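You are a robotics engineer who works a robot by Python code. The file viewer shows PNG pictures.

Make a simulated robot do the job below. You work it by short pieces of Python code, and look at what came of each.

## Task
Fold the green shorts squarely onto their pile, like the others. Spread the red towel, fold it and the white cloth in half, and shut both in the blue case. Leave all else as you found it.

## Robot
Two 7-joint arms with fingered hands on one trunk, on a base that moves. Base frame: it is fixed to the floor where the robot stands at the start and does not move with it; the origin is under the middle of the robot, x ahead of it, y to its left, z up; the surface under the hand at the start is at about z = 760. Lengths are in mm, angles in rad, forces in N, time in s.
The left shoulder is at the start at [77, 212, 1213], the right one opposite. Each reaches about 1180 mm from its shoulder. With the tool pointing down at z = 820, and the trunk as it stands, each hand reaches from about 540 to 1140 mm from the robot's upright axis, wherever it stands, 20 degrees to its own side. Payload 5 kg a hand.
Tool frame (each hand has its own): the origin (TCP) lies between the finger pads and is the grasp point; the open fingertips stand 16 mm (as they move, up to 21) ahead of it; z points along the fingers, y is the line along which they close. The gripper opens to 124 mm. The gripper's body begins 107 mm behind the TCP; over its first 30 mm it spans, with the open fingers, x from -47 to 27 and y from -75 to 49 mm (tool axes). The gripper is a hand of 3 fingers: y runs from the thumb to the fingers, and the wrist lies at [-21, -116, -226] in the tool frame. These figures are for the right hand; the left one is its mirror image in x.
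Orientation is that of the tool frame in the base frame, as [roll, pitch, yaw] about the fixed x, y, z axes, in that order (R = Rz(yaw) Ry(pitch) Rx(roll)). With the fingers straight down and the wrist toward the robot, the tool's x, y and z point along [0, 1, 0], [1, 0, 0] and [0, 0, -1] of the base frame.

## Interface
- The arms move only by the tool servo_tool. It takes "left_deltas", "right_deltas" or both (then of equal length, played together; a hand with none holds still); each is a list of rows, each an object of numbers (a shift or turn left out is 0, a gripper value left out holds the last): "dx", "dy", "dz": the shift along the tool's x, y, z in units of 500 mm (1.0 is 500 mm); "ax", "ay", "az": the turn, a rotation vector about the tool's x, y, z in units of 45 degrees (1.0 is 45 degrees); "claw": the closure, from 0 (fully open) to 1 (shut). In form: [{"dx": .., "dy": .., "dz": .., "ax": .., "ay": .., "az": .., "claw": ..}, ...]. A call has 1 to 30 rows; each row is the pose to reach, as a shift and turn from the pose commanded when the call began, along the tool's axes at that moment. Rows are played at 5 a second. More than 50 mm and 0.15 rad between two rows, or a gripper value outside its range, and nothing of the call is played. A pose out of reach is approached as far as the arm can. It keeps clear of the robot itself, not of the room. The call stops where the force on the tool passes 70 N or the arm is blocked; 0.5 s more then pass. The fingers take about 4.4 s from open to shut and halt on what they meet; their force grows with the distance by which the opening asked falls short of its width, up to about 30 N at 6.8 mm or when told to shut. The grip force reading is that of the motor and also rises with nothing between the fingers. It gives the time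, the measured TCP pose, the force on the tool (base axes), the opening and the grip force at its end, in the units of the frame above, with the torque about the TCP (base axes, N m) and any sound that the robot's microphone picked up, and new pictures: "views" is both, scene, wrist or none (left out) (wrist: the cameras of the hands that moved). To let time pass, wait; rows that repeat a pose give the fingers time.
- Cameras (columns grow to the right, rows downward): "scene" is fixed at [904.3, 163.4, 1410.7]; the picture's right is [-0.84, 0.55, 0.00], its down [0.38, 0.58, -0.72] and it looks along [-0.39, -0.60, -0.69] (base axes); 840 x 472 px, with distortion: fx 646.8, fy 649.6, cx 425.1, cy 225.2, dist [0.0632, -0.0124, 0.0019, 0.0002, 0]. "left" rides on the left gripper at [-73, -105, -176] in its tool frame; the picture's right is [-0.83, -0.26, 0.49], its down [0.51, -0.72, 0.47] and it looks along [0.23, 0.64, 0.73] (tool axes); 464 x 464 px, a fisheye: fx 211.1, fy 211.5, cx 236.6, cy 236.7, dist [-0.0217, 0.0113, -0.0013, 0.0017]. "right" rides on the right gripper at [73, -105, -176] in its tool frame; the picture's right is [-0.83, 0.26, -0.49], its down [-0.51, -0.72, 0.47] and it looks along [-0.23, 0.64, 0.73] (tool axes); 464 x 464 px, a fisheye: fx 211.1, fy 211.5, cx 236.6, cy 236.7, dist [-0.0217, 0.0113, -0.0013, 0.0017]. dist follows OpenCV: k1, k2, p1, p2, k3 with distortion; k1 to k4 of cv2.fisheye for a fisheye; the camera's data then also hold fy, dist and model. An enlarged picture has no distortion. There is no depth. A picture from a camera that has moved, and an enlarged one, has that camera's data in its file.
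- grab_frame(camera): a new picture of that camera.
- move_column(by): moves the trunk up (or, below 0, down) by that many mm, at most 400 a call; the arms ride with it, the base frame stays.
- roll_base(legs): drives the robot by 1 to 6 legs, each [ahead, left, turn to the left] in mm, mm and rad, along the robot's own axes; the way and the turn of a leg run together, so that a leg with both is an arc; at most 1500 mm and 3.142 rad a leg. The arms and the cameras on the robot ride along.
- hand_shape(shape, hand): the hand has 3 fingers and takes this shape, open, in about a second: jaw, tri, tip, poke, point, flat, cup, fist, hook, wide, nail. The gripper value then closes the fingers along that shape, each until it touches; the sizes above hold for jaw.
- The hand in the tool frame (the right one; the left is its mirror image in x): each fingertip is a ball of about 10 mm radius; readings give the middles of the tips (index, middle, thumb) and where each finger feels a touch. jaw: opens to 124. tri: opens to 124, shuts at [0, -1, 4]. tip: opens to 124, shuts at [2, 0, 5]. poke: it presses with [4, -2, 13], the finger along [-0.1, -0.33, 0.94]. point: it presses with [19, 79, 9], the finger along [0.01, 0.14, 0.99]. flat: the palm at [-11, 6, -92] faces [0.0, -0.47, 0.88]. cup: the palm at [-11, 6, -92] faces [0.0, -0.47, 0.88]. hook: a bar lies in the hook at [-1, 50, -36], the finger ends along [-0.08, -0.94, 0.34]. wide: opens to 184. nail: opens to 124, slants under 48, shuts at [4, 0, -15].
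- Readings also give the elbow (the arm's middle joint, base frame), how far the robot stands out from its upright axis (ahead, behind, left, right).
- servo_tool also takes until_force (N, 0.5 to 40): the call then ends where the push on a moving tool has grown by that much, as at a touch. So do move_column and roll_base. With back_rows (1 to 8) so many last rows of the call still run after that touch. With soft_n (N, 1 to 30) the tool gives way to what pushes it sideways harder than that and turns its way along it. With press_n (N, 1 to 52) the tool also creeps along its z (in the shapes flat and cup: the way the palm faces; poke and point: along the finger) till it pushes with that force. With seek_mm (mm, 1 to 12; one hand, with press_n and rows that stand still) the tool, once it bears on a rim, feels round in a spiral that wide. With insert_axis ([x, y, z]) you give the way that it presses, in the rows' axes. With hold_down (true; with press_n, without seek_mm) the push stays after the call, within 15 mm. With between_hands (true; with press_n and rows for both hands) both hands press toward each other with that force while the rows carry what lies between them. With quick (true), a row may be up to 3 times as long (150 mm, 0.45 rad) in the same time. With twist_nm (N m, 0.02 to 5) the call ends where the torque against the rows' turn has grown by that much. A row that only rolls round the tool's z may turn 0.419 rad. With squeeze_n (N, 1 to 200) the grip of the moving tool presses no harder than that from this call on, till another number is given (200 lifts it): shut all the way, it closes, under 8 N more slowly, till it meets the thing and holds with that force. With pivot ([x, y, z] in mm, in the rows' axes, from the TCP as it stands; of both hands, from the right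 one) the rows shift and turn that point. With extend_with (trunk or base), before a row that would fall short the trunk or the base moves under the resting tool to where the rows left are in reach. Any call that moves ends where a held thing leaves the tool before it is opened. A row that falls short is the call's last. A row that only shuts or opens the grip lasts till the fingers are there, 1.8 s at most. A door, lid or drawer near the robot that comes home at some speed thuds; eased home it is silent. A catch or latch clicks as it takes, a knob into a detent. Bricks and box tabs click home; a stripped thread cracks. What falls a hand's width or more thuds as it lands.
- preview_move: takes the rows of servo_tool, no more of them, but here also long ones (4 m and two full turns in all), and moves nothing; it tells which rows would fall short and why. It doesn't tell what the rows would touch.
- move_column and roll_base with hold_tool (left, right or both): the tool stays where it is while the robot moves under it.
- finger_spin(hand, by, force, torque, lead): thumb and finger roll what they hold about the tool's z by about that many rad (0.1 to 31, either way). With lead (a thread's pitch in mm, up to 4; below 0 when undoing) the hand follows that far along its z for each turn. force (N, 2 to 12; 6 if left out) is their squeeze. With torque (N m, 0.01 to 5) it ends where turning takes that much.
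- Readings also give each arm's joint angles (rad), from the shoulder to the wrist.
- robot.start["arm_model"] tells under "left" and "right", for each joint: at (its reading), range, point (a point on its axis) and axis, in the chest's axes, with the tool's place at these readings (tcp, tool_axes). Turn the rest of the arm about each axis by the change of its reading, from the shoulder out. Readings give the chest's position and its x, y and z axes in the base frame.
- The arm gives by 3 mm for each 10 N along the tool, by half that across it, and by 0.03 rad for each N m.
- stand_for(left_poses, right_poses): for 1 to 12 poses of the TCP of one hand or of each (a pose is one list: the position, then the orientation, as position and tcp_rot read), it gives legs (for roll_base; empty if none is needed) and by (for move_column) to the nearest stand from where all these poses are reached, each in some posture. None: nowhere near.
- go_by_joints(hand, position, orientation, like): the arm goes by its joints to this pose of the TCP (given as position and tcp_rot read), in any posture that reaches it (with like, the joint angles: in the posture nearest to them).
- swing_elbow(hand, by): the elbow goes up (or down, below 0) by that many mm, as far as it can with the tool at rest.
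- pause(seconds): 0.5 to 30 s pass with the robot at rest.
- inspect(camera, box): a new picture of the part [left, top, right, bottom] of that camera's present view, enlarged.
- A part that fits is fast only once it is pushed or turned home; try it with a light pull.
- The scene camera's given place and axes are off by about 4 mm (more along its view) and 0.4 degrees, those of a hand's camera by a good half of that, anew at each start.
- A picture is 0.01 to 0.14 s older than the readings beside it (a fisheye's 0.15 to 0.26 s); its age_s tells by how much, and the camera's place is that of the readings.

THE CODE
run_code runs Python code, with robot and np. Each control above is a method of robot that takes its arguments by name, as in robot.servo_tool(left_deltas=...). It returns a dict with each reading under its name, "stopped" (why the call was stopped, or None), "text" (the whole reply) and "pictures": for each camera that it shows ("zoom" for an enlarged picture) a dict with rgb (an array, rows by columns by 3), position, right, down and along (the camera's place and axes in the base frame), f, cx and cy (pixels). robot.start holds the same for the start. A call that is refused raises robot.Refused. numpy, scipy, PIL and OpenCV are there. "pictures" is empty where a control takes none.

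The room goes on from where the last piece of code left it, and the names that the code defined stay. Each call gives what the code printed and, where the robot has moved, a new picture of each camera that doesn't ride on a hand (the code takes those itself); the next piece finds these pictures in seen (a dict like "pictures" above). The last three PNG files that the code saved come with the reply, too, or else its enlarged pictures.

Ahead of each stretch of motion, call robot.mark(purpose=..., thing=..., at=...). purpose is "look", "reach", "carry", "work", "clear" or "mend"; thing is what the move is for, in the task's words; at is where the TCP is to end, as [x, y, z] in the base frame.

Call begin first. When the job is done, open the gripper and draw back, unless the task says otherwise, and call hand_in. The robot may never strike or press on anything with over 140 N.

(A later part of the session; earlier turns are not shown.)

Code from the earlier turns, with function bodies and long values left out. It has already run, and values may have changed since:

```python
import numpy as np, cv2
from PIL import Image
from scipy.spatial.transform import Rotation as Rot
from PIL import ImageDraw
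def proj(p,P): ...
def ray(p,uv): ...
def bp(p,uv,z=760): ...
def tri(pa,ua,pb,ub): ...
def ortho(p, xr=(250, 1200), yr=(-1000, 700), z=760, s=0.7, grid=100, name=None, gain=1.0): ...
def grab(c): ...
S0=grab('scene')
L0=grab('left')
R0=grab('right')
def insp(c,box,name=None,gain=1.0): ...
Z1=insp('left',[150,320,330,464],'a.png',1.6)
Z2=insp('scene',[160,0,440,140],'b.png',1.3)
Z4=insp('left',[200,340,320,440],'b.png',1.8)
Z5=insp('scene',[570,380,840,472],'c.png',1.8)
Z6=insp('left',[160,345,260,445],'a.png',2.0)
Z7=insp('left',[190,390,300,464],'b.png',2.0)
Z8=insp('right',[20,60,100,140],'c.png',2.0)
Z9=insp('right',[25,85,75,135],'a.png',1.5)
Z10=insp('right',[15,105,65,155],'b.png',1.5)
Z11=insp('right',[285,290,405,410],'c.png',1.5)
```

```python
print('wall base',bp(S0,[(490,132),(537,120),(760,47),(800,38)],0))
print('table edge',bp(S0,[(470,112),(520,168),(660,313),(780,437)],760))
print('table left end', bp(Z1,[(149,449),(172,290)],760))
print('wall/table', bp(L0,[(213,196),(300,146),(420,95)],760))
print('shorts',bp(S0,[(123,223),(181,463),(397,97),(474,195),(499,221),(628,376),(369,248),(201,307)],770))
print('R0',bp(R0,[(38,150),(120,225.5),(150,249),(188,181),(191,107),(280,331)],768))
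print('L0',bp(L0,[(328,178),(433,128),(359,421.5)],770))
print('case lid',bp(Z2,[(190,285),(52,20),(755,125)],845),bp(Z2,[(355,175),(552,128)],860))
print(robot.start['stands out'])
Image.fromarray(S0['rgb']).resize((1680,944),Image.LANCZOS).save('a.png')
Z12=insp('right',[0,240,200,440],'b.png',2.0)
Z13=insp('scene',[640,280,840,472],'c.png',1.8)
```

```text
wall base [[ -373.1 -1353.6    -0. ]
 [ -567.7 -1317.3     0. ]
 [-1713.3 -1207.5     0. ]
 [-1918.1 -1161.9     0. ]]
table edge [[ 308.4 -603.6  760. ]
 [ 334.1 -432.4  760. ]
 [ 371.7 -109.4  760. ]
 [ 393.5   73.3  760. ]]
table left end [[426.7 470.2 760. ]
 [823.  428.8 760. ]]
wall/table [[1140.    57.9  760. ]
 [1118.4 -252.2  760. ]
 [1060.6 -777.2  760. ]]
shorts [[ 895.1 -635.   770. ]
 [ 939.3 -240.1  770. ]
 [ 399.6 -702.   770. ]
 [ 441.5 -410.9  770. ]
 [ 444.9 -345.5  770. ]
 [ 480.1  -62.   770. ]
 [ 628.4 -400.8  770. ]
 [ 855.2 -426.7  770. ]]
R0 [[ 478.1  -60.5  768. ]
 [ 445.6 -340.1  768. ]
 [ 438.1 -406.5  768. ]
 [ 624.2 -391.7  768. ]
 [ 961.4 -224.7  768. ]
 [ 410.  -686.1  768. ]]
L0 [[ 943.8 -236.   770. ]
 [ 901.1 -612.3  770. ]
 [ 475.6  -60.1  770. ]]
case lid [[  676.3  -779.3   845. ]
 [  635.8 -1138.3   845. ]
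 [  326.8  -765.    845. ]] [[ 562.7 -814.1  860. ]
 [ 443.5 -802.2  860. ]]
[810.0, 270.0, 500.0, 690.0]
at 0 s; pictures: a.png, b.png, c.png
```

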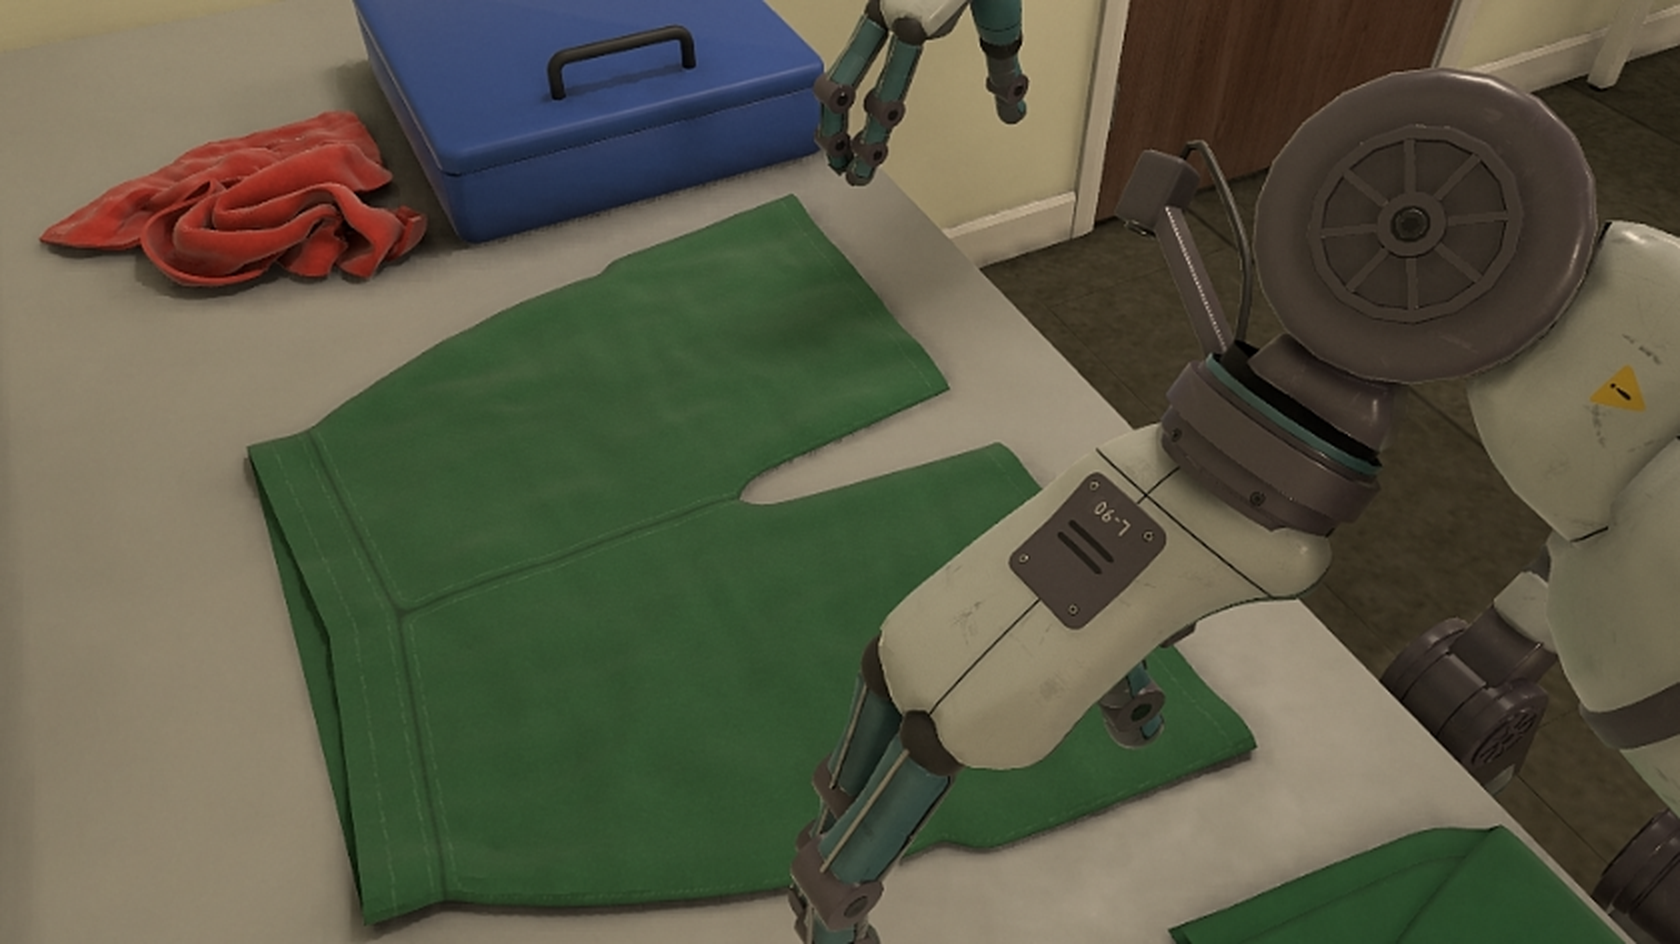

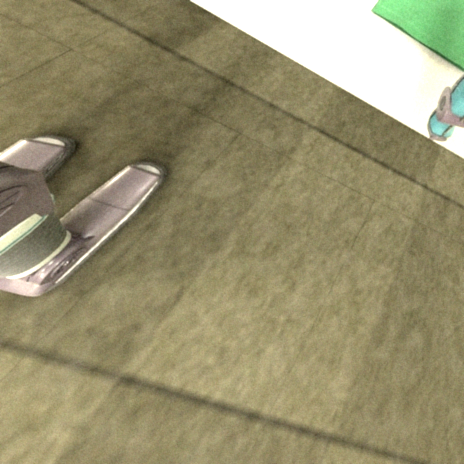

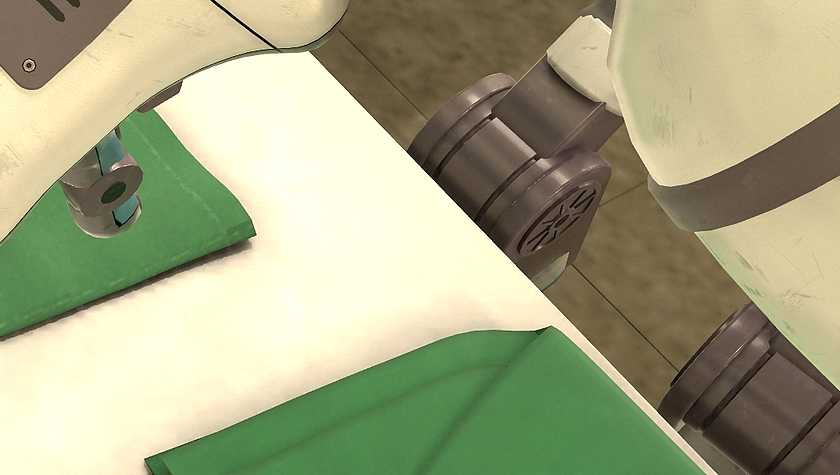

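```python
from scipy.spatial.transform import Slerp
from scipy.interpolate import PchipInterpolator, CubicSpline
from scipy.optimize import least_squares
TH=np.radians(-6.5)
RT=Rot.from_euler('z',TH).as_matrix()
def T2B(p): return RT@np.asarray(p,float)
def B2T(p): return np.round(np.asarray(p,float)@RT,1)
def ori(yaw=0,pitch=0,roll=0):
    """table frame. yaw: direction of tool y (deg, + left). pitch>0: fingers point toward +tool y (wrist drops back). roll>0: wrist leans to the right (about the yawed forward axis)"""
    R0=np.array([[0,1,0],[1,0,0],[0,0,-1]],float).T
    return RT@(Rot.from_euler('z',yaw,degrees=True)*Rot.from_euler('x',roll,degrees=True)*Rot.from_euler('y',-pitch,degrees=True)).as_matrix()@R0
ST=dict(robot.start)
def upd(r):
    global ST
    for k,v in r.items():
        if k not in('pictures','text','arm_model'): ST[k]=v
    return r
def cur(h): return np.array(ST[h+'_position'],float),Rot.from_euler('xyz',ST[h+'_tcp_rot']).as_matrix()
def claw(w): return float(np.clip(1-w/124.,0,1))
def row(h,p,R,w=None):
    p0,R0=cur(h);d=R0.T@(p-p0)/500;a=Rot.from_matrix(R0.T@R).as_rotvec()/(np.pi/4)
    o=dict(dx=d[0],dy=d[1],dz=d[2],ax=a[0],ay=a[1],az=a[2])
    if w is not None:o['claw']=claw(w)
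    return {k:float(v) for k,v in o.items()}
def show(r=None):
    if r is not None and r.get('stopped'): print('STOPPED:',r['stopped'])
    for h in('left','right'):
        p,R=cur(h)
        print(h,'T',B2T(p),'z',np.round(R[:,2]@RT,2),'y',np.round(R[:,1]@RT,2),'F',ST[h+'_force'],'w',ST[h+'_width'],'g',ST[h+'_finger_force'],'q',np.round(ST[h+'_joint angles'],2),'el',B2T(ST[h+'_elbow']))
    b=ST['robot x, y, heading'];print('t',ST['time'],'base T',B2T([b[0],b[1],0])[:2],round(np.degrees(b[2]-TH),1),'chest',B2T(ST['chest position']))
    if r is not None:
        ks=set(k for k in r.keys())
        for ln in r['text'].split('\n'):
            if ln.split(':')[0] not in ks or ln.split(':')[0] not in robot.start: print('  >',ln)
def orthoT(p,ur=(300,1100),vr=(-800,500),z=765,s=0.9,grid=50,name=None,gain=1.3,pts=None):
    q=dict(p)
    for k in('position','right','down','along'): q[k]=np.asarray(p[k])@RT
    I=ortho(q,ur,vr,z,s,grid,None,gain)
    if pts is not None:
        D=ImageDraw.Draw(I)
        for a in pts:
            x=(vr[1]-a[1])*s;y=(ur[1]-a[0])*s;D.ellipse([x-3,y-3,x+3,y+3],outline=(255,0,255))
    if name:I.save(name)
    return I
AM=robot.start['arm_model']
def fk(h,q):
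    m=AM[h];R=np.eye(3);t=np.zeros(3);pts=[]
    for i in range(7):
        a=np.array(m['axis'][i]);a/=np.linalg.norm(a);c=np.array(m['point'][i])
        pts.append(R@c+t)
        Ri=Rot.from_rotvec(a*(q[i]-m['at'][i])).as_matrix()
        t=t+R@(c-Ri@c);R=R@Ri
    return R@np.array(m['tcp'])+t,R@np.array(m['tool_axes']).T,np.array(pts)
CH0=np.array(robot.start['chest position']);CA0=np.array(robot.start['chest axes']).T
def chest_at(u,v,hd,ch=None,ca=None):
    ch=CH0 if ch is None else ch; ca=CA0 if ca is None else ca
    Rz=Rot.from_euler('z',np.radians(hd)+TH).as_matrix()
    return T2B([u,v,0])+Rz@ch,Rz@ca
def ik(h,p,R,stand,q0=None,w=0.02):
    c,A=chest_at(*stand);pl=A.T@(p-c);Rl=A.T@R
    rg=np.array(AM[h]['range']);q0=np.clip(np.array(ST[h+'_joint angles'] if q0 is None else q0),rg[:,0]+.04,rg[:,1]-.04)
    def f(q):
        a,B,_=fk(h,q);return np.r_[(a-pl)/100,Rot.from_matrix(B@Rl.T).as_rotvec()*3,w*(q-q0)]
    s=least_squares(f,q0,bounds=(rg[:,0]+.03,rg[:,1]-.03),max_nfev=40)
    a,B,pts=fk(h,s.x)
    return s.x,round(float(np.linalg.norm(a-pl)),1),round(float(np.linalg.norm(Rot.from_matrix(B@Rl.T).as_rotvec())),3),B2T(pts@A.T+c)
print(fk('left',AM['left']['at'])[1], CA0@fk('left',AM['left']['at'])[1])
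for h,p,R in [('left',[905,-140,785],ori(-15)),('right',[525,-30,785],ori(-6))]:
    print(h,ik(h,T2B(p),R,(0,0,6.5)))
print(robot.preview_move(left_deltas=[row('left',T2B([905,-140,785]),ori(-15))],right_deltas=[row('right',T2B([525,-30,785]),ori(-6))])['text'])
orthoT(S0,ur=(400,1050),vr=(-750,100),z=770,s=1.2,name='a.png')
orthoT(Z1,ur=(350,1050),vr=(-450,450),z=770,s=1.1,name='b.png',gain=1.6)
```

```text
[[-4.700e-03  8.774e-01  4.797e-01]
 [ 1.000e+00  4.400e-03  1.800e-03]
 [-5.000e-04  4.797e-01 -8.774e-01]] [[-0.00444843  0.99988665 -0.00823626]
 [ 1.          0.0044      0.0018    ]
 [ 0.00185173 -0.00823608 -0.99988709]]
left (array([ 1.67854782e+00, -3.45823097e-04, -1.34689626e+00,  1.04960575e+00,
        6.91640063e-01, -1.04876146e+00,  7.50859510e-01]), 0.0, 0.0, array([[  62.1,  135.9, 1213.1],
       [  52.6,  219.2, 1213.1],
       [ 183.9,  234.1, 1157. ],
       [ 497.3,  234.5, 1033.7],
       [ 610.7,  144.7, 1015.5],
       [ 798.6,  -89.5, 1010.5],
       [ 830.6,  -98.1,  966.6]]))
right (array([ 1.2769575 ,  0.77217857, -1.31354704,  2.39951131,  0.29005587,
       -1.79423044,  1.58036494]), 0.0, 0.0, array([[  91.1, -118.4, 1213.1],
       [ 100.5, -201.5, 1213.1],
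       [ 182.9, -292.9, 1139.1],
       [ 395.5, -478.8,  955.6],
       [ 419. , -334.9,  959.1],
       [ 407.5,  -39.3, 1010.5],
       [ 440.5,  -42.7,  966.6]]))
right hand would fall short: row 1 (row 1: joint 4 at its end (1 is at the shoulder); short by 409.0 mm and 0.192 rad; another posture of the arm reaches the last pose; with extend_with the robot looks for a place from which the rows are in reach)
left fingertips at the last pose, as now bent (base frame): [[946.0, -276.0, 781.0], [956.0, -253.0, 780.0], [816.0, -215.0, 783.0]]
right fingertips at the last pose, as now bent (base frame): [[589.0, -96.0, 781.0], [585.0, -120.0, 780.0], [448.0, -74.0, 783.0]]
at 0 s; pictures: scene, a.png, b.png
```

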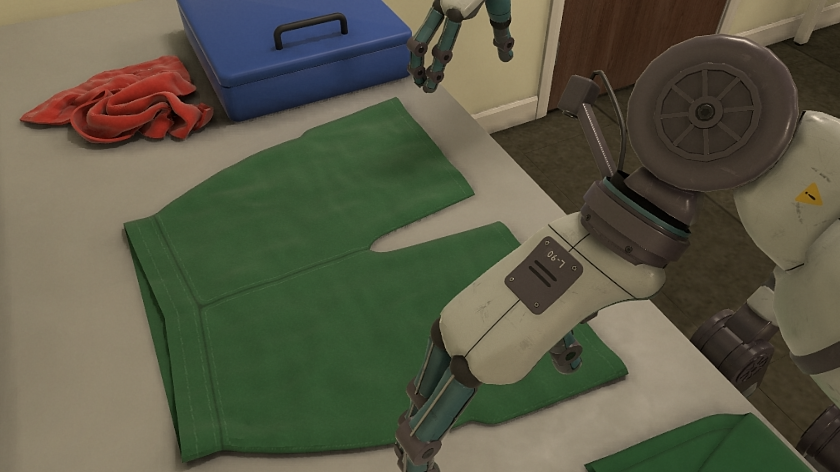

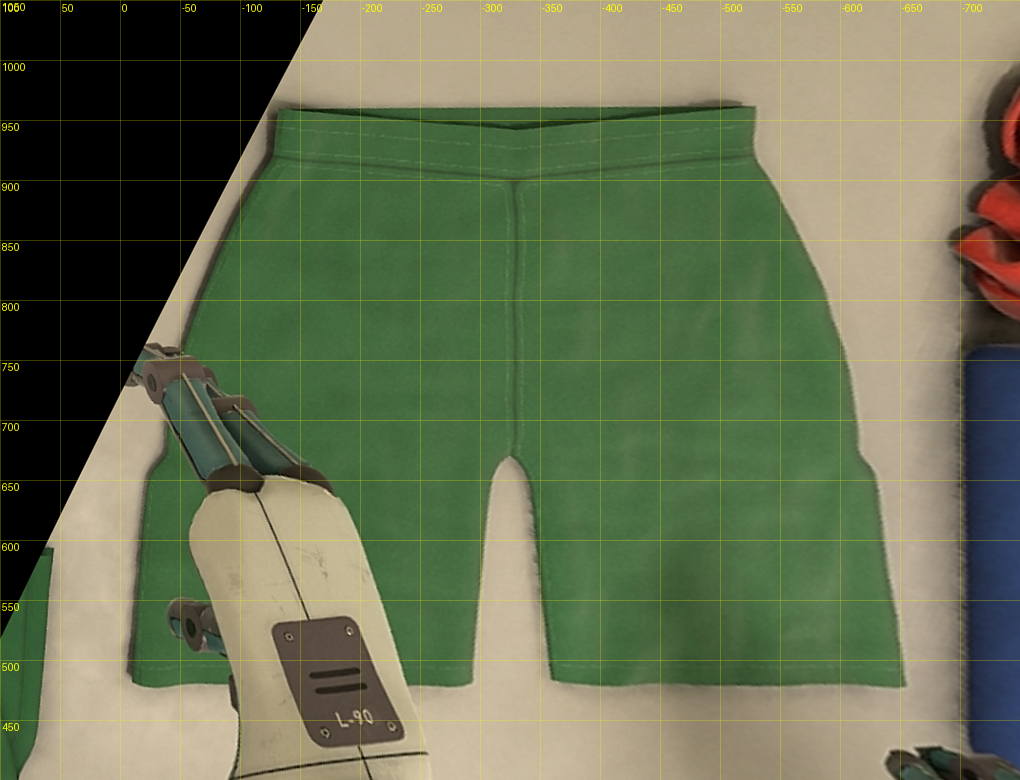

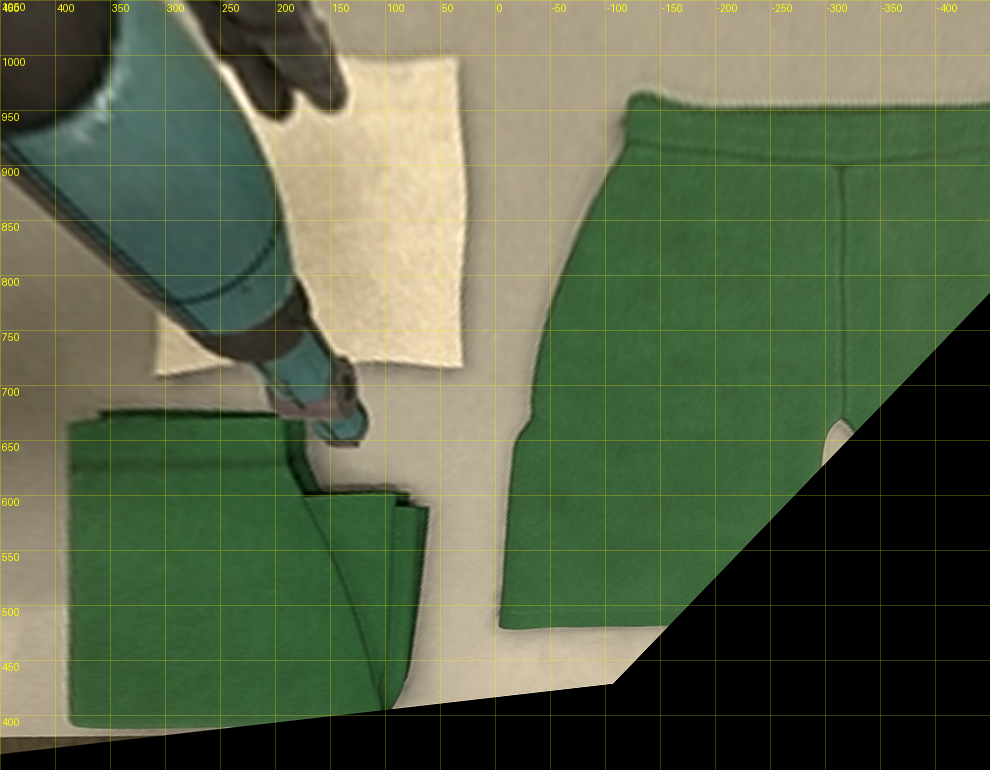

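```python
import time, itertools
def segd(a,b,c,d):
    s=np.linspace(0,1,12)[:,None];A=a+s*(b-a);B=c+s*(d-c)
    return np.min(np.linalg.norm(A[:,None]-B[None],axis=2))
def clear(pl,tl,pr,tr):
    L=[(pl[1],pl[3]),(pl[3],pl[5]),(pl[5],tl)];Rr=[(pr[1],pr[3]),(pr[3],pr[5]),(pr[5],tr)]
    return min(segd(*a,*b) for a in L for b in Rr)
def foldpath(f,roll_end=25):
    a=np.pi*f
    near=np.array([545,-325+295*np.cos(a),785+230*np.sin(a)]);far=np.array([895,-325+185*np.cos(a),785+150*np.sin(a)])
    return near,ori(-6*np.cos(a),0,roll_end*f),far,ori(-15*np.cos(a),0,roll_end*f)
t0=time.time()
res=[]
for farh,hd,u,v in [('left',hd,u,v) for hd in(0,-15,-30) for u in(-30,-90) for v in(-100,-200,-300)]:
    nh='right' if farh=='left' else 'left'
    qn=[1.28,.77,-1.3,2.3,.3,-1.7,1.5];qf=[1.68,0,-1.3,1.05,.7,-1.05,.75];out=[]
    for f in(0,.25,.5,.75,1):
        n,Rn,fa,Rf=foldpath(f)
        qn,en,an,pn=ik(nh,T2B(n),Rn,(u,v,hd),qn);qf,ef,af,pf=ik(farh,T2B(fa),Rf,(u,v,hd),qf)
        out.append((int(en+an*300),int(ef+af*300),int(clear(pn,n,pf,fa))))
    print(farh,hd,u,v,out)
print(time.time()-t0)
```

```text
left 0 -30 -100 [(0, 0, 207), (0, 0, 202), (0, 0, 214), (0, 101, 264), (0, 198, 308)]
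left 0 -30 -200 [(0, 0, 186), (0, 0, 190), (0, 0, 215), (0, 19, 252), (0, 112, 303)]
left 0 -30 -300 [(0, 0, 157), (0, 0, 171), (0, 0, 210), (0, 0, 253), (0, 34, 296)]
left 0 -90 -100 [(0, 0, 171), (0, 0, 173), (0, 0, 175), (0, 142, 253), (0, 236, 301)]
left 0 -90 -200 [(0, 0, 148), (0, 0, 162), (0, 0, 190), (0, 65, 240), (0, 155, 294)]
left 0 -90 -300 [(0, 0, 116), (0, 0, 143), (0, 0, 187), (0, 0, 215), (0, 83, 286)]
left -15 -30 -100 [(0, 0, 233), (0, 0, 221), (0, 0, 232), (0, 7, 243), (0, 100, 303)]
left -15 -30 -200 [(0, 0, 215), (0, 0, 208), (0, 0, 230), (0, 0, 265), (0, 27, 293)]
left -15 -30 -300 [(0, 0, 157), (0, 0, 163), (0, 0, 201), (0, 0, 252), (0, 0, 299)]
left -15 -90 -100 [(0, 0, 204), (0, 0, 198), (0, 0, 212), (0, 57, 235), (0, 145, 292)]
left -15 -90 -200 [(0, 0, 178), (0, 0, 181), (0, 0, 209), (0, 0, 238), (0, 76, 287)]
left -15 -90 -300 [(0, 0, 140), (0, 0, 156), (0, 0, 197), (0, 0, 246), (0, 14, 278)]
left -30 -30 -100 [(0, 0, 253), (0, 0, 238), (0, 0, 245), (0, 0, 273), (0, 36, 302)]
left -30 -30 -200 [(0, 0, 213), (0, 0, 217), (0, 0, 234), (0, 0, 271), (0, 0, 311)]
left -30 -30 -300 [(45, 0, 228), (0, 0, 188), (0, 0, 239), (0, 0, 280), (0, 0, 322)]
left -30 -90 -100 [(0, 0, 210), (0, 0, 198), (0, 0, 215), (0, 0, 245), (0, 82, 296)]
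left -30 -90 -200 [(0, 0, 179), (0, 0, 175), (0, 0, 201), (0, 0, 248), (0, 14, 289)]
left -30 -90 -300 [(64, 0, 229), (0, 0, 186), (0, 0, 218), (0, 0, 265), (0, 0, 307)]
5.838629245758057
at 0 s; pictures: none, as the robot has not moved
```

```python
def P6(pT,R): return [float(x) for x in T2B(pT)]+[float(x) for x in Rot.from_matrix(R).as_euler('xyz')]
Lp=[];Rp=[]
for f in(0,.25,.5,.75,1):
    n,Rn,fa,Rf=foldpath(f);Lp.append(P6(fa,Rf));Rp.append(P6(n,Rn))
r=robot.stand_for(left_poses=Lp,right_poses=Rp);print(r['text'])
print(bp(S0,[(740,350)],450),bp(S0,[(740,350)],500),bp(S0,[(800,290)],800))
for st in [(-30,-200,-25),(-20,-230,-22),(-40,-230,-28),(-10,-180,-25)]:
    qn=[1.28,.77,-1.3,2.3,.3,-1.7,1.5];qf=[1.68,0,-1.3,1.05,.7,-1.05,.75];print(st)
    for f in(0,.25,.5,.75,1):
        n,Rn,fa,Rf=foldpath(f,35)
        qn,en,an,pn=ik('right',T2B(n),Rn,st,qn);qf,ef,af,pf=ik('left',T2B(fa),Rf,st,qf)
        print('  ',np.round(qn,2),en,np.round(qf,2),ef,int(clear(pn,n,pf,fa)),pn[3],pf[3])
```

```text
legs: [[0.0, -225.0, 0.0], [0.0, 0.0, -0.524]]
by: -400.0
[[  63.9 -107.6  450. ]] [[107.6 -93.5 500. ]] [[236.3 -27.  800. ]]
(-30, -200, -25)
   [ 1.38 -0.19 -1.53  1.75  0.25 -1.74  1.35] 0.0 [ 1.36  1.06 -1.01  1.61  0.8  -1.    0.79] 0.1 212 [ 324.5 -459.4  914.8] [ 489.4  234.3 1055.2]
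   [ 1.47 -0.05 -1.24  2.04  0.46 -1.84  1.27] 0.0 [ 1.55  0.95 -1.04  1.67  0.7  -1.37  0.85] 0.0 209 [ 335.6 -539.4  951.2] [ 532.5  180.2 1075.9]
   [ 1.42  0.34 -0.85  2.21  0.81 -1.68  1.01] 0.0 [ 1.73  0.62 -1.14  1.47  0.55 -1.71  0.98] 0.0 223 [ 237.7 -704.3  949.9] [ 588.2   21.4 1087.7]
   [ 1.16  0.64 -0.53  2.03  1.16 -1.38  0.51] 0.0 [ 1.8   0.22 -1.26  0.96  0.45 -1.79  1.05] 0.0 256 [  74.6 -781.9  918.3] [ 575.3 -172.1 1095.1]
   [ 0.94  0.64 -0.43  1.71  1.35 -1.19  0.07] 0.0 [ 1.81 -0.21 -1.39  0.16  0.44 -1.5   0.98] 11.5 285 [  11.3 -754.9  870.7] [ 477.1 -349.3 1095. ]
(-20, -230, -22)
   [ 1.37 -0.2  -1.53  1.74  0.23 -1.78  1.39] 0.0 [ 1.24  0.99 -0.82  1.61  0.76 -1.06  0.67] 0.0 191 [ 346.4 -463.7  913. ] [ 468.3  216.6 1017.2]
   [ 1.46 -0.06 -1.24  2.05  0.43 -1.89  1.31] 0.0 [ 1.44  0.89 -0.87  1.69  0.64 -1.42  0.75] 0.0 191 [ 361.8 -542.4  947.1] [ 516.6  162.5 1037.9]
   [ 1.4   0.33 -0.85  2.26  0.77 -1.73  1.07] 0.0 [ 1.64  0.57 -1.    1.51  0.45 -1.76  0.89] 0.0 211 [ 270.  -716.4  942.4] [ 577.     7.7 1051.6]
   [ 1.1   0.67 -0.48  2.12  1.12 -1.39  0.58] 0.0 [ 1.73  0.2  -1.13  1.03  0.32 -1.84  0.99] 0.0 249 [  89.5 -808.4  910.5] [ 573.4 -174.9 1066.3]
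   [ 0.85  0.68 -0.38  1.8   1.32 -1.17  0.14] 0.0 [ 1.79 -0.24 -1.22  0.16  0.26 -1.52  0.96] 2.8 284 [  11.7 -783.6  865.7] [ 484.1 -363.9 1092.6]
(-40, -230, -28)
   [ 1.36 -0.3  -1.55  1.65  0.24 -1.71  1.33] 0.0 [ 1.5   1.2  -1.24  1.6   0.88 -0.87  0.84] 0.0 215 [ 309.1 -456.6  920.7] [ 487.7  220.3 1109.7]
   [ 1.46 -0.16 -1.27  1.95  0.43 -1.82  1.25] 0.0 [ 1.67  1.1  -1.23  1.68  0.79 -1.26  0.9 ] 0.0 217 [ 322.7 -536.9  952.5] [ 524.   176.6 1126.4]
   [ 1.43  0.21 -0.9   2.15  0.76 -1.7   1.  ] 0.0 [ 1.82  0.77 -1.3   1.52  0.68 -1.64  1.05] 0.0 232 [ 239.8 -700.   944. ] [ 587.8   26.3 1129. ]
   [ 1.2   0.52 -0.59  2.01  1.09 -1.42  0.53] 0.0 [ 1.86  0.37 -1.39  1.07  0.6  -1.77  1.12] 0.0 265 [  84.6 -785.8  904.7] [ 589.9 -164.4 1118.1]
   [ 0.99  0.55 -0.49  1.7   1.28 -1.21  0.1 ] 0.0 [ 1.8  -0.04 -1.47  0.33  0.54 -1.58  1.01] 0.1 290 [  13.8 -763.3  857.2] [ 507.2 -343.8 1086.8]
(-10, -180, -25)
   [ 1.37 -0.14 -1.54  1.83  0.24 -1.77  1.36] 0.0 [ 1.46  1.08 -1.17  1.66  0.78 -0.99  0.9 ] 0.0 225 [ 336.3 -460.5  907.8] [ 517.4  254.8 1076. ]
   [ 1.46 -0.01 -1.24  2.11  0.47 -1.86  1.28] 0.0 [ 1.65  0.96 -1.18  1.71  0.72 -1.37  0.94] 0.0 228 [ 345.7 -538.7  946.1] [ 560.1  199.1 1098.5]
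   [ 1.4   0.39 -0.83  2.26  0.84 -1.68  1.01] 0.0 [ 1.8   0.62 -1.26  1.5   0.62 -1.71  1.07] 0.0 237 [ 237.2 -703.   948.9] [ 614.5   36.4 1110.8]
   [ 1.12  0.69 -0.48  2.05  1.2  -1.38  0.49] 0.0 [ 1.85  0.2  -1.36  0.97  0.54 -1.8   1.12] 0.0 265 [  69.7 -771.9  921.1] [ 596.5 -160.7 1110.5]
   [ 0.91  0.67 -0.39  1.72  1.39 -1.2   0.04] 0.0 [ 1.81 -0.24 -1.44  0.16  0.5  -1.52  1.01] 10.8 289 [  11.6 -741.3  874. ] [ 487.4 -339.9 1094.9]
at 0 s; pictures: scene
```

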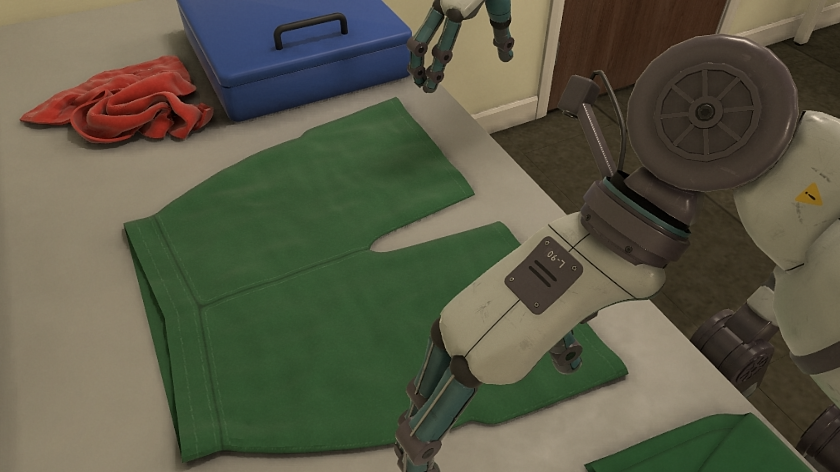

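```python
def baseT():
    b=ST['robot x, y, heading'];p=B2T([b[0],b[1],0]);return np.array([p[0],p[1],np.degrees(b[2]-TH)])
def leg_to(u,v,hd,frm=None):
    b=baseT() if frm is None else np.array(frm,float);th=np.radians(hd-b[2]);h0=np.radians(b[2])
    d=np.array([[np.cos(h0),np.sin(h0)],[-np.sin(h0),np.cos(h0)]])@np.array([u-b[0],v-b[1]])
    if abs(th)<1e-4: return [float(d[0]),float(d[1]),0.]
    s=np.sin(th)/th;c=(1-np.cos(th))/th
    a=np.linalg.solve([[s,-c],[c,s]],d);return [float(a[0]),float(a[1]),float(th)]
def along_leg(leg,f,frm):
    th=leg[2]*f;h0=np.radians(frm[2])
    s,c=(np.sin(th)/th,(1-np.cos(th))/th) if abs(th)>1e-6 else (1,0)
    d=np.array([[s,-c],[c,s]])@np.array(leg[:2])*f
    d=np.array([[np.cos(h0),-np.sin(h0)],[np.sin(h0),np.cos(h0)]])@d
    return (frm[0]+d[0],frm[1]+d[1],frm[2]+np.degrees(th))
for tg in[(-65,-225,-27),(-45,-225,-26)]:
    lg=leg_to(*tg);print(lg)
    qr=ST['right_joint angles'];ql=ST['left_joint angles']
    for f in np.linspace(0,1,6):
        st=along_leg(lg,f,baseT())
        qr,er,_,_=ik('right',*cur('right'),st,qr);ql,el,_,_=ik('left',*cur('left'),st,ql)
        print(np.round(st),np.round(qr,2),er,np.round(ql,2),el)
    qn=[1.28,.77,-1.3,2.3,.3,-1.7,1.5];qf=[1.68,0,-1.3,1.05,.7,-1.05,.75]
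    for f in(0,.25,.5,.75,1):
        n,Rn,fa,Rf=foldpath(f,30)
        qn,en,an,pn=ik('right',T2B(n),Rn,tg,qn);qf,ef,af,pf=ik('left',T2B(fa),Rf,tg,qf)
        print('  ',np.round(qn,2),en,np.round(qf,2),ef,int(clear(pn,n,pf,fa)))
```

```text
[-24.557086063966242, -235.70246629004652, -0.5826852994181003]
[ 0. -1.  6.] [ 0.86  2.25 -1.11  2.45  0.29 -0.24  1.58] 0.0 [ 1.73  0.51 -1.21  1.98  0.73 -1.7   1.26] 0.0
[ -2. -48.  -0.] [ 0.58  2.16 -0.7   2.48  0.43 -0.37  1.53] 5.6 [ 1.69  0.75 -1.15  2.07  0.77 -1.66  1.25] 0.0
[-10. -95.  -7.] [ 0.16  2.17 -0.18  2.48  0.51 -0.49  1.59] 10.4 [ 1.64  1.   -1.09  2.13  0.82 -1.59  1.23] 0.0
[ -23. -140.  -14.] [-0.17  2.33  0.23  2.48  0.49 -0.61  1.76] 3.4 [ 1.6   1.26 -1.06  2.16  0.88 -1.46  1.21] 0.0
[ -42. -184.  -20.] [-0.34  2.54  0.5   2.43  0.55 -0.66  1.84] 0.0 [ 1.56  1.52 -1.08  2.15  0.95 -1.29  1.19] 0.0
[ -65. -225.  -27.] [-0.7   2.54  0.97  2.33  0.78 -0.89  1.49] 0.0 [ 1.55  1.75 -1.15  2.11  1.02 -1.11  1.14] 0.0
   [ 1.39 -0.29 -1.53  1.6   0.26 -1.68  1.31] 0.0 [ 1.19  1.03 -0.73  1.51  0.8  -1.02  0.61] 0.1 184
   [ 1.5  -0.15 -1.26  1.9   0.44 -1.8   1.23] 0.0 [ 1.39  0.94 -0.77  1.59  0.67 -1.36  0.7 ] 0.0 179
   [ 1.47  0.22 -0.92  2.09  0.75 -1.69  0.98] 0.0 [ 1.61  0.64 -0.91  1.43  0.45 -1.68  0.85] 0.0 203
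   [ 1.26  0.53 -0.64  1.97  1.06 -1.41  0.53] 0.0 [ 1.72  0.29 -1.04  0.98  0.3  -1.75  0.97] 0.0 246
   [ 1.05  0.57 -0.57  1.68  1.23 -1.17  0.13] 0.0 [ 1.8  -0.12 -1.17  0.16  0.28 -1.44  0.97] 3.8 285
[-6.618148747134059, -231.8291370359683, -0.5652320068981571]
[ 0. -1.  6.] [ 0.86  2.25 -1.11  2.45  0.29 -0.24  1.58] 0.0 [ 1.73  0.51 -1.21  1.98  0.73 -1.7   1.26] 0.0
[  2. -47.  -0.] [ 0.6   2.16 -0.73  2.48  0.42 -0.36  1.53] 7.0 [ 1.69  0.74 -1.15  2.08  0.77 -1.67  1.25] 0.0
[ -2. -93.  -7.] [ 0.2   2.16 -0.23  2.48  0.52 -0.47  1.56] 14.4 [ 1.64  0.99 -1.09  2.15  0.82 -1.6   1.24] 0.0
[ -12. -139.  -13.] [-0.14  2.31  0.19  2.48  0.5  -0.58  1.73] 11.1 [ 1.6   1.26 -1.06  2.19  0.88 -1.47  1.23] 0.0
[ -26. -183.  -20.] [-0.32  2.51  0.46  2.47  0.51 -0.68  1.86] 0.0 [ 1.56  1.52 -1.08  2.19  0.94 -1.3   1.2 ] 0.0
[ -45. -225.  -26.] [-0.62  2.54  0.88  2.39  0.73 -0.86  1.59] 0.0 [ 1.55  1.76 -1.15  2.15  1.01 -1.12  1.16] 0.0
   [ 1.38 -0.26 -1.53  1.66  0.25 -1.71  1.34] 0.0 [ 1.33  1.09 -0.97  1.57  0.84 -0.97  0.73] 0.1 203
   [ 1.48 -0.13 -1.26  1.95  0.44 -1.84  1.25] 0.0 [ 1.51  1.   -0.98  1.65  0.73 -1.32  0.81] 0.0 201
   [ 1.45  0.25 -0.9   2.16  0.75 -1.72  1.  ] 0.0 [ 1.7   0.69 -1.09  1.49  0.56 -1.67  0.96] 0.0 220
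   [ 1.22  0.58 -0.61  2.03  1.07 -1.41  0.55] 0.0 [ 1.77  0.31 -1.2   1.05  0.44 -1.77  1.06] 0.0 260
   [ 1.    0.62 -0.53  1.74  1.24 -1.17  0.14] 0.0 [ 1.78 -0.06 -1.27  0.37  0.38 -1.55  1.03] 0.1 294
at 0 s; pictures: none, as the robot has not moved
```

```python
def ease(n,ei=True,eo=True,ramp=2.5):
    k=np.arange(n)+.5;v=np.ones(n)
    if ei:v=np.minimum(v,k/ramp+.1)
    if eo:v=np.minimum(v,(n-k)/ramp+.1)
    return np.cumsum(v)/v.sum()
def mkpath(h,wps,ts=None):
    """wps: list of (pT,R) in table coords; returns function s->(pB,R)"""
    p0,R0=cur(h);P=np.array([p0]+[T2B(w[0]) for w in wps]);Rs=[R0]
    for w in wps: Rs.append(Rs[-1] if w[1] is None else w[1])
    if ts is None:
        d=np.linalg.norm(np.diff(P,axis=0),axis=1)
        a=np.array([np.linalg.norm(Rot.from_matrix(Rs[i].T@Rs[i+1]).as_rotvec()) for i in range(len(Rs)-1)])
        t=np.r_[0,np.cumsum(np.maximum(d,a*333)+1e-3)];t/=t[-1]
    else: t=np.r_[0,ts]
    sp=PchipInterpolator(t,P,axis=0);sl=Slerp(t,Rot.from_matrix(np.array(Rs)))
    return lambda s:(sp(np.clip(s,0,1)),sl(np.clip(s,0,1)).as_matrix())
def plan(L=None,R=None,wl=None,wr=None,step=42,astep=0.125,nmin=1,ei=True,eo=True,ts=None,hold=0):
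    fs={}
    for h,w in(('left',L),('right',R)):
        if w is not None: fs[h]=w if callable(w) else mkpath(h,w,ts)
    ws={'left':wl,'right':wr}
    for n in range(nmin,200):
        ss=ease(n,ei,eo);ok=True;out={}
        for h,f in fs.items():
            ps=[cur(h)]+[f(s) for s in ss]
            for a,b in zip(ps[:-1],ps[1:]):
                if np.linalg.norm(a[0]-b[0])>step or np.linalg.norm(Rot.from_matrix(a[1].T@b[1]).as_rotvec())>astep: ok=False;break
            if not ok:break
            out[h]=[(p,Rm,ws[h]) for p,Rm in ps[1:]+[ps[-1]]*hold]
        if ok:return out
def rows_of(pl,i=0,j=None):
    return {h+'_deltas':[row(h,*x) for x in v[i:j]] for h,v in pl.items()}
def prev(pl):
    n=len(next(iter(pl.values())));idx=np.unique(np.round(np.linspace(0,n-1,min(n,30))).astype(int))
    print(n,'rows;',robot.preview_move(**{h+'_deltas':[row(h,*v[i]) for i in idx] for h,v in pl.items()})['text'])
def run(pl,views='none',quiet=False,**kw):
    n=len(next(iter(pl.values())));k=int(np.ceil(n/30));b=np.round(np.linspace(0,n,k+1)).astype(int)
    for i,j in zip(b[:-1],b[1:]):
        a=rows_of(pl,i,j)
        if views!='none' and j==n:a['views']=views
        r=upd(robot.servo_tool(**a,**kw))
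        if r['stopped']:break
    if not quiet:show(r)
    return r
def mark(purpose,thing,at): robot.mark(purpose=purpose,thing=thing,at=[float(x) for x in T2B(at)])
pl=plan(L=[([895,-138,865],ori(-17))],R=[([545,-330,895],ori(2)),([575,-190,875],ori(-2)),([570,-50,855],ori(-6))],wl=66,wr=66)
prev(pl)
```

```text
14 rows; every row is in reach
left fingertips at the last pose, as now bent (base frame): [[935.0, -275.0, 861.0], [946.0, -253.0, 860.0], [808.0, -210.0, 863.0]]
right fingertips at the last pose, as now bent (base frame): [[632.0, -121.0, 851.0], [627.0, -145.0, 850.0], [490.0, -99.0, 853.0]]
at 0 s; pictures: scene
```

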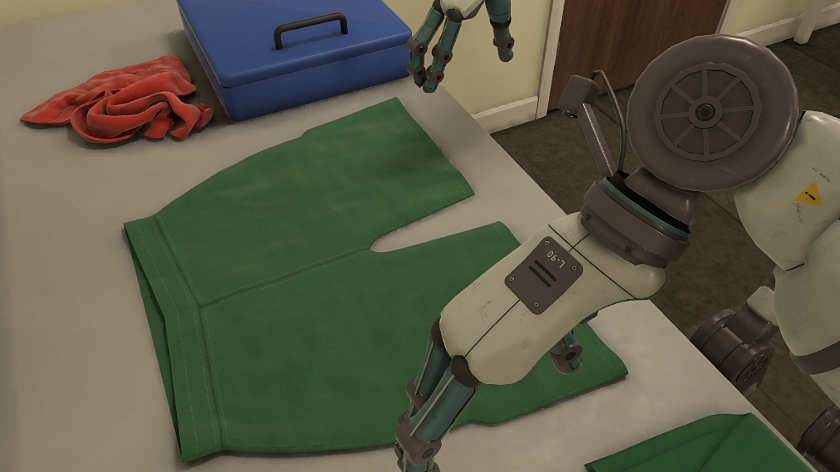

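```python
mark('reach','green shorts',[525,-32,785])
r=run(pl)
L1=grab('left');R1=grab('right')
Image.fromarray(np.hstack([L1['rgb'],R1['rgb']])).resize((1392,696),Image.LANCZOS).save('a.png')
orthoT(L1,ur=(600,1100),vr=(-400,350),z=770,s=1.3,name='b.png',gain=1.5)
orthoT(R1,ur=(350,800),vr=(-300,450),z=770,s=1.3,name='c.png',gain=1.5)
print(ST['left_fingertips'],ST['right_fingertips'])
```

```text
left T [ 895.  -138.6  865.1] z [-0. -0. -1.] y [ 0.96 -0.29 -0.  ] F [-0.1, 0.0, -0.1] w 65.7 g 0.1 q [ 1.75  0.04 -1.31  1.17  0.76 -1.15  0.72] el [ 508.2  256.3 1066. ]
right T [569.9 -49.5 855.2] z [ 0. -0. -1.] y [ 0.99 -0.1   0.  ] F [0.1, -0.1, 0.2] w 65.9 g 0.1 q [-0.79  2.44  0.9   2.4   0.72 -1.38  2.12] el [ 507.4 -443.4 1293. ]
t 3.7 base T [ 0.4 -0.7] 6.4 chest [  59.8    6.7 1221.6]
  > left joints allow a turn about the tool's z of: [1.396, -1.396]
  > right joints allow a turn about the tool's z of: [1.047, -1.396]
[[-7.4, 42.8, 4.9], [14.7, 43.6, 4.8], [0.2, -43.0, 2.9]] [[8.4, 42.1, 5.3], [-14.8, 41.5, 4.2], [-0.5, -44.1, 3.3]]
at 4 s; pictures: scene, a.png, b.png, c.png
```

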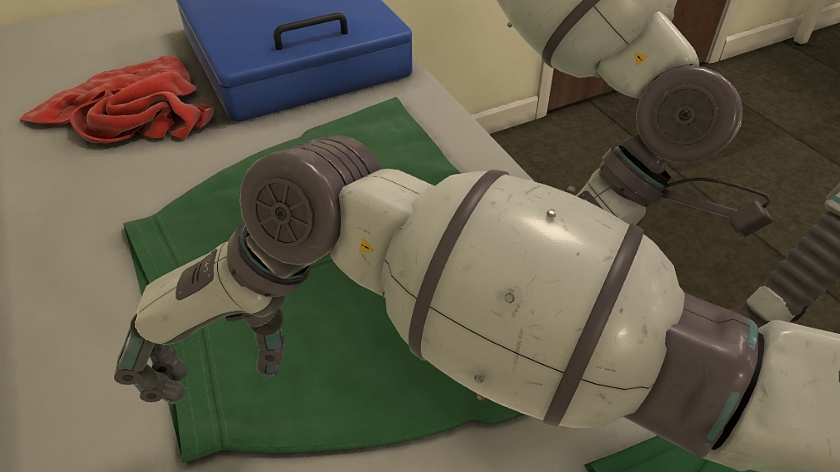

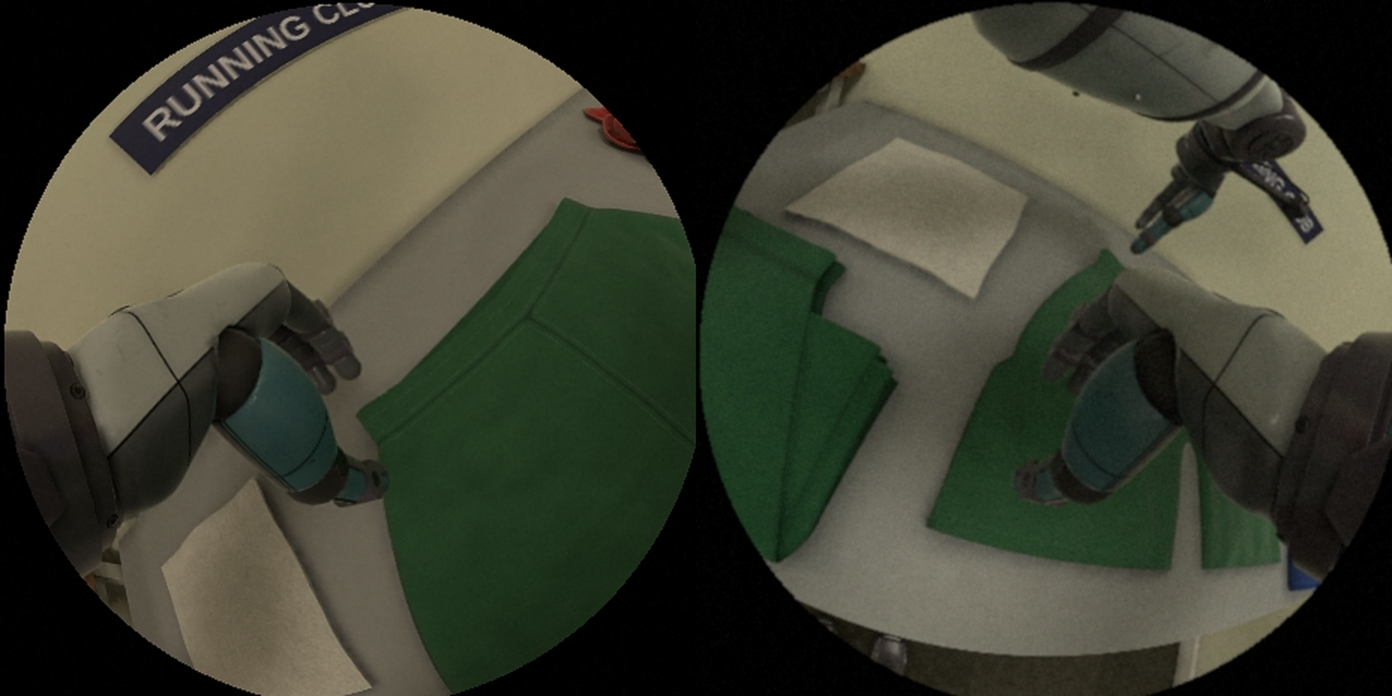

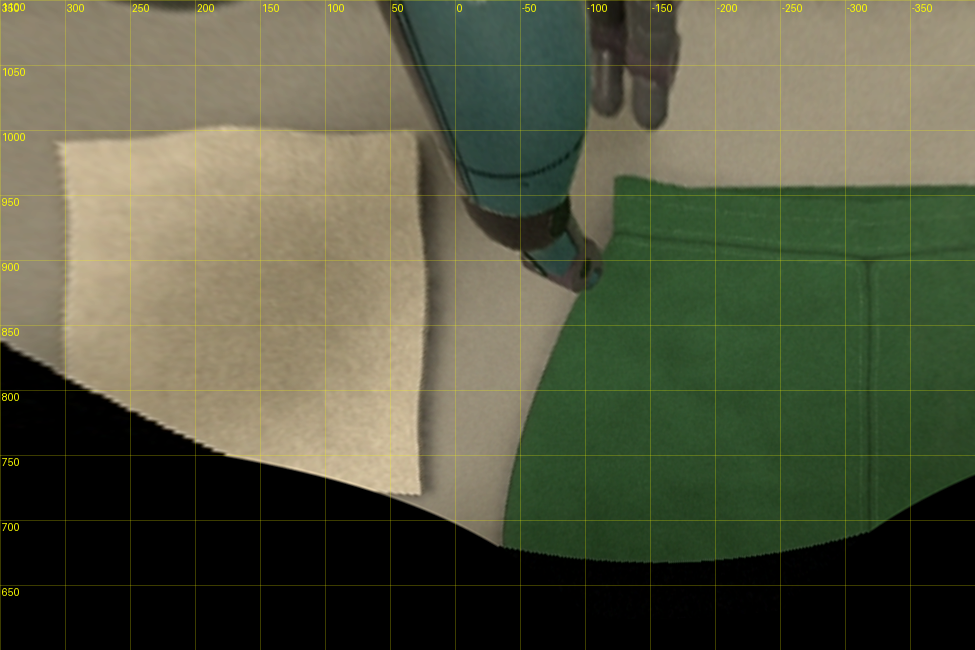

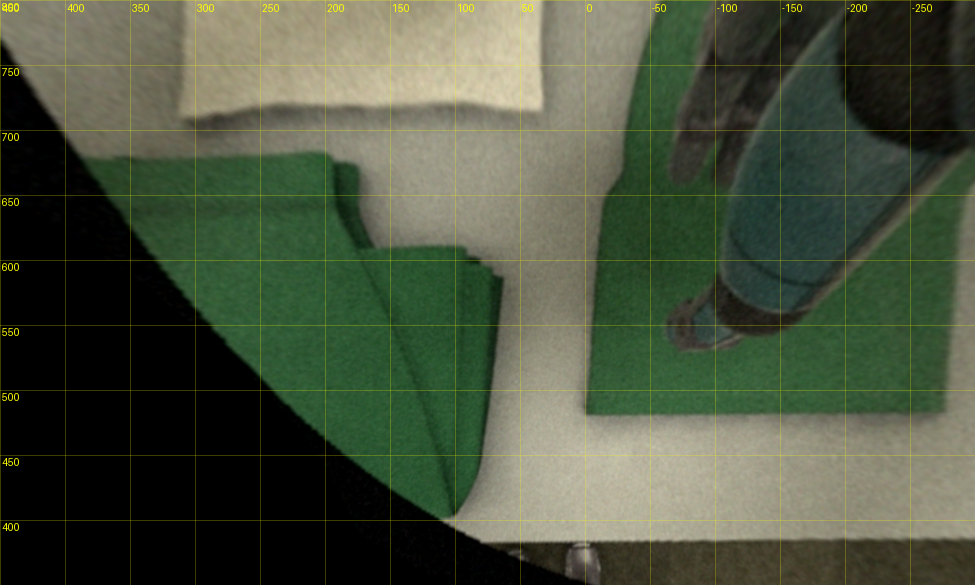

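```python
def ikpath(stands,fs,rollend=30,verbose=True):
    qn=ST['right_joint angles'];qf=ST['left_joint angles']
    for st,f in zip(stands,fs):
        n,Rn,fa,Rf=foldpath(f,rollend)
        qn,en,an,pn=ik('right',T2B(n),Rn,st,qn);qf,ef,af,pf=ik('left',T2B(fa),Rf,st,qf)
        print('  ',st,f,np.round(qn,2),en,an,np.round(qf,2),ef,int(clear(pn,n,pf,fa)),pn[3])
fs=[0,.15,.3,.5,.7,.85,1]
ikpath([(-45,-225,-26)]*7,fs)
print()
ikpath([(-45,-150,-26)]*7,fs)
print()
ikpath([(0,0,6.4)]*2+[(-20,-60,0),(-40,-150,-8),(-45,-225,-20)]+[(-45,-225,-20)]*2,fs)
ZR1=insp('right',[10,130,170,400],'a.png',1.8)
ZR2=insp('right',[120,310,200,390],'b.png',1.8)
ZL1=insp('left',[210,240,290,320],'c.png',1.8)
print({k:v for k,v in ZR1.items() if k!='rgb'})
```

```text
(-45, -225, -26) 0 [-1.12  2.54  1.2   2.33  0.47 -0.79  1.76] 312.2 0.515 [ 1.52  1.14 -1.25  1.57  0.88 -0.89  0.81] 0.0 293 [ 193.4 -849.2 1175.6]
   (-45, -225, -26) 0.15 [-1.12  2.54  1.35  2.35  0.6  -0.84  1.71] 255.7 0.464 [ 1.62  1.11 -1.23  1.64  0.85 -1.09  0.84] 0.0 248 [ 195.  -848.6 1180.5]
   (-45, -225, -26) 0.3 [-1.12  2.54  1.49  2.34  0.76 -0.94  1.6 ] 169.0 0.347 [ 1.72  1.   -1.24  1.64  0.78 -1.32  0.92] 0.0 225 [ 196.  -848.4 1185.6]
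   (-45, -225, -26) 0.5 [-1.06  2.54  1.57  2.22  1.01 -1.04  1.4 ] 38.9 0.091 [ 1.83  0.73 -1.3   1.49  0.69 -1.6   1.05] 0.0 233 [ 196.9 -848.7 1215.7]
   (-45, -225, -26) 0.7 [-1.12  2.31  1.55  2.08  1.25 -0.84  0.96] 0.0 0.0 [ 1.86  0.41 -1.37  1.15  0.62 -1.72  1.14] 0.0 260 [ 101.9 -897.  1192.8]
   (-45, -225, -26) 0.85 [-1.12  2.22  1.36  1.92  1.52 -0.58  0.57] 0.0 0.0 [ 1.85  0.19 -1.41  0.81  0.59 -1.69  1.14] 0.0 283 [  57.2 -911.3 1187. ]
   (-45, -225, -26) 1 [-1.12  2.27  1.12  1.74  1.95 -0.34  0.11] 0.0 0.0 [ 1.81 -0.05 -1.45  0.37  0.56 -1.54  1.06] 0.1 297 [  78.8 -904.2 1177.7]

   (-45, -150, -26) 0 [-1.12  2.54  1.19  2.31  0.49 -0.83  1.73] 254.7 0.447 [ 1.3   0.94 -0.86  1.55  0.72 -1.09  0.74] 0.0 266 [ 193.3 -774.3 1175.4]
   (-45, -150, -26) 0.15 [-1.12  2.54  1.35  2.33  0.63 -0.9   1.66] 199.0 0.388 [ 1.4   0.91 -0.87  1.6   0.68 -1.28  0.76] 0.0 222 [ 195.1 -773.6 1180.8]
   (-45, -150, -26) 0.3 [-1.12  2.54  1.51  2.31  0.81 -1.01  1.54] 116.6 0.259 [ 1.53  0.78 -0.92  1.57  0.59 -1.49  0.82] 0.0 203 [ 196.1 -773.4 1186.4]
   (-45, -150, -26) 0.5 [-1.    2.52  1.53  2.16  1.09 -1.06  1.32] 0.0 0.0 [ 1.68  0.52 -1.02  1.36  0.46 -1.71  0.92] 0.0 217 [ 190.4 -777.1 1238.8]
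   (-45, -150, -26) 0.7 [-1.12  2.22  1.55  2.01  1.4  -0.81  0.74] 0.0 0.0 [ 1.78  0.2  -1.11  0.94  0.36 -1.74  1.  ] 0.0 245 [  57.7 -836.5 1194.4]
   (-45, -150, -26) 0.85 [-1.12  2.16  1.37  1.81  1.76 -0.6   0.28] 0.0 0.0 [ 1.85 -0.13 -1.15  0.31  0.32 -1.54  0.99] 0.1 263 [  29.6 -843.  1188.6]
   (-45, -150, -26) 1 [-1.12  2.23  1.13  1.62  2.27 -0.43 -0.25] 0.0 0.0 [ 1.81 -0.21 -1.23  0.16  0.33 -1.43  1.03] 25.3 292 [  59.7 -835.1 1178.8]

   (0, 0, 6.4) 0 [-0.95  2.54  0.87  2.36  0.58 -1.42  2.24] 0.0 0.0 [ 1.67  0.02 -1.35  1.1   0.68 -1.07  0.78] 0.0 223 [ 534.2 -404.8 1237.2]
   (0, 0, 6.4) 0.15 [-0.71  2.36  0.88  2.48  0.72 -1.32  2.13] 6.0 0.012 [ 1.76 -0.03 -1.35  1.11  0.67 -1.21  0.81] 0.0 211 [ 478.2 -479.1 1314.6]
   (-20, -60, 0) 0.3 [-0.57  2.3   0.97  2.46  0.89 -1.15  1.93] 0.0 0.0 [ 1.83  0.07 -1.33  1.15  0.66 -1.36  0.87] 0.0 209 [ 368.2 -608.  1355.4]
   (-40, -150, -8) 0.5 [-0.51  2.2   0.99  2.35  1.06 -0.87  1.56] 0.0 0.0 [ 1.89  0.12 -1.34  1.08  0.63 -1.53  0.96] 0.0 219 [ 222.6 -774.8 1354.4]
   (-45, -225, -20) 0.7 [-0.63  2.27  0.96  2.14  1.25 -0.53  1.17] 0.0 0.0 [ 1.87  0.25 -1.36  1.04  0.59 -1.69  1.09] 0.0 255 [ 127.1 -881.9 1332.3]
   (-45, -225, -20) 0.85 [-0.82  2.14  0.97  1.97  1.58 -0.39  0.62] 0.0 0.0 [ 1.86 -0.   -1.41  0.63  0.55 -1.62  1.08] 0.0 275 [  84.9 -909.5 1262.3]
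   (-45, -225, -20) 1 [-1.12  2.13  1.11  1.8   1.9  -0.32  0.16] 0.0 0.0 [ 1.82 -0.25 -1.46  0.16  0.54 -1.42  1.  ] 10.6 286 [  83.4 -911.4 1180.7]
{'position': array([ 474.1,  -20. , 1030. ]), 'right': array([ 0.0748, -0.8671,  0.4924]), 'down': array([-0.8136, -0.3385, -0.4726]), 'along': array([ 0.5765, -0.3653, -0.7309]), 'f': 108.2, 'cx': 231.8, 'cy': 231.8, 'age_s': 0.195}
at 4 s; pictures: a.png, b.png, c.png
```

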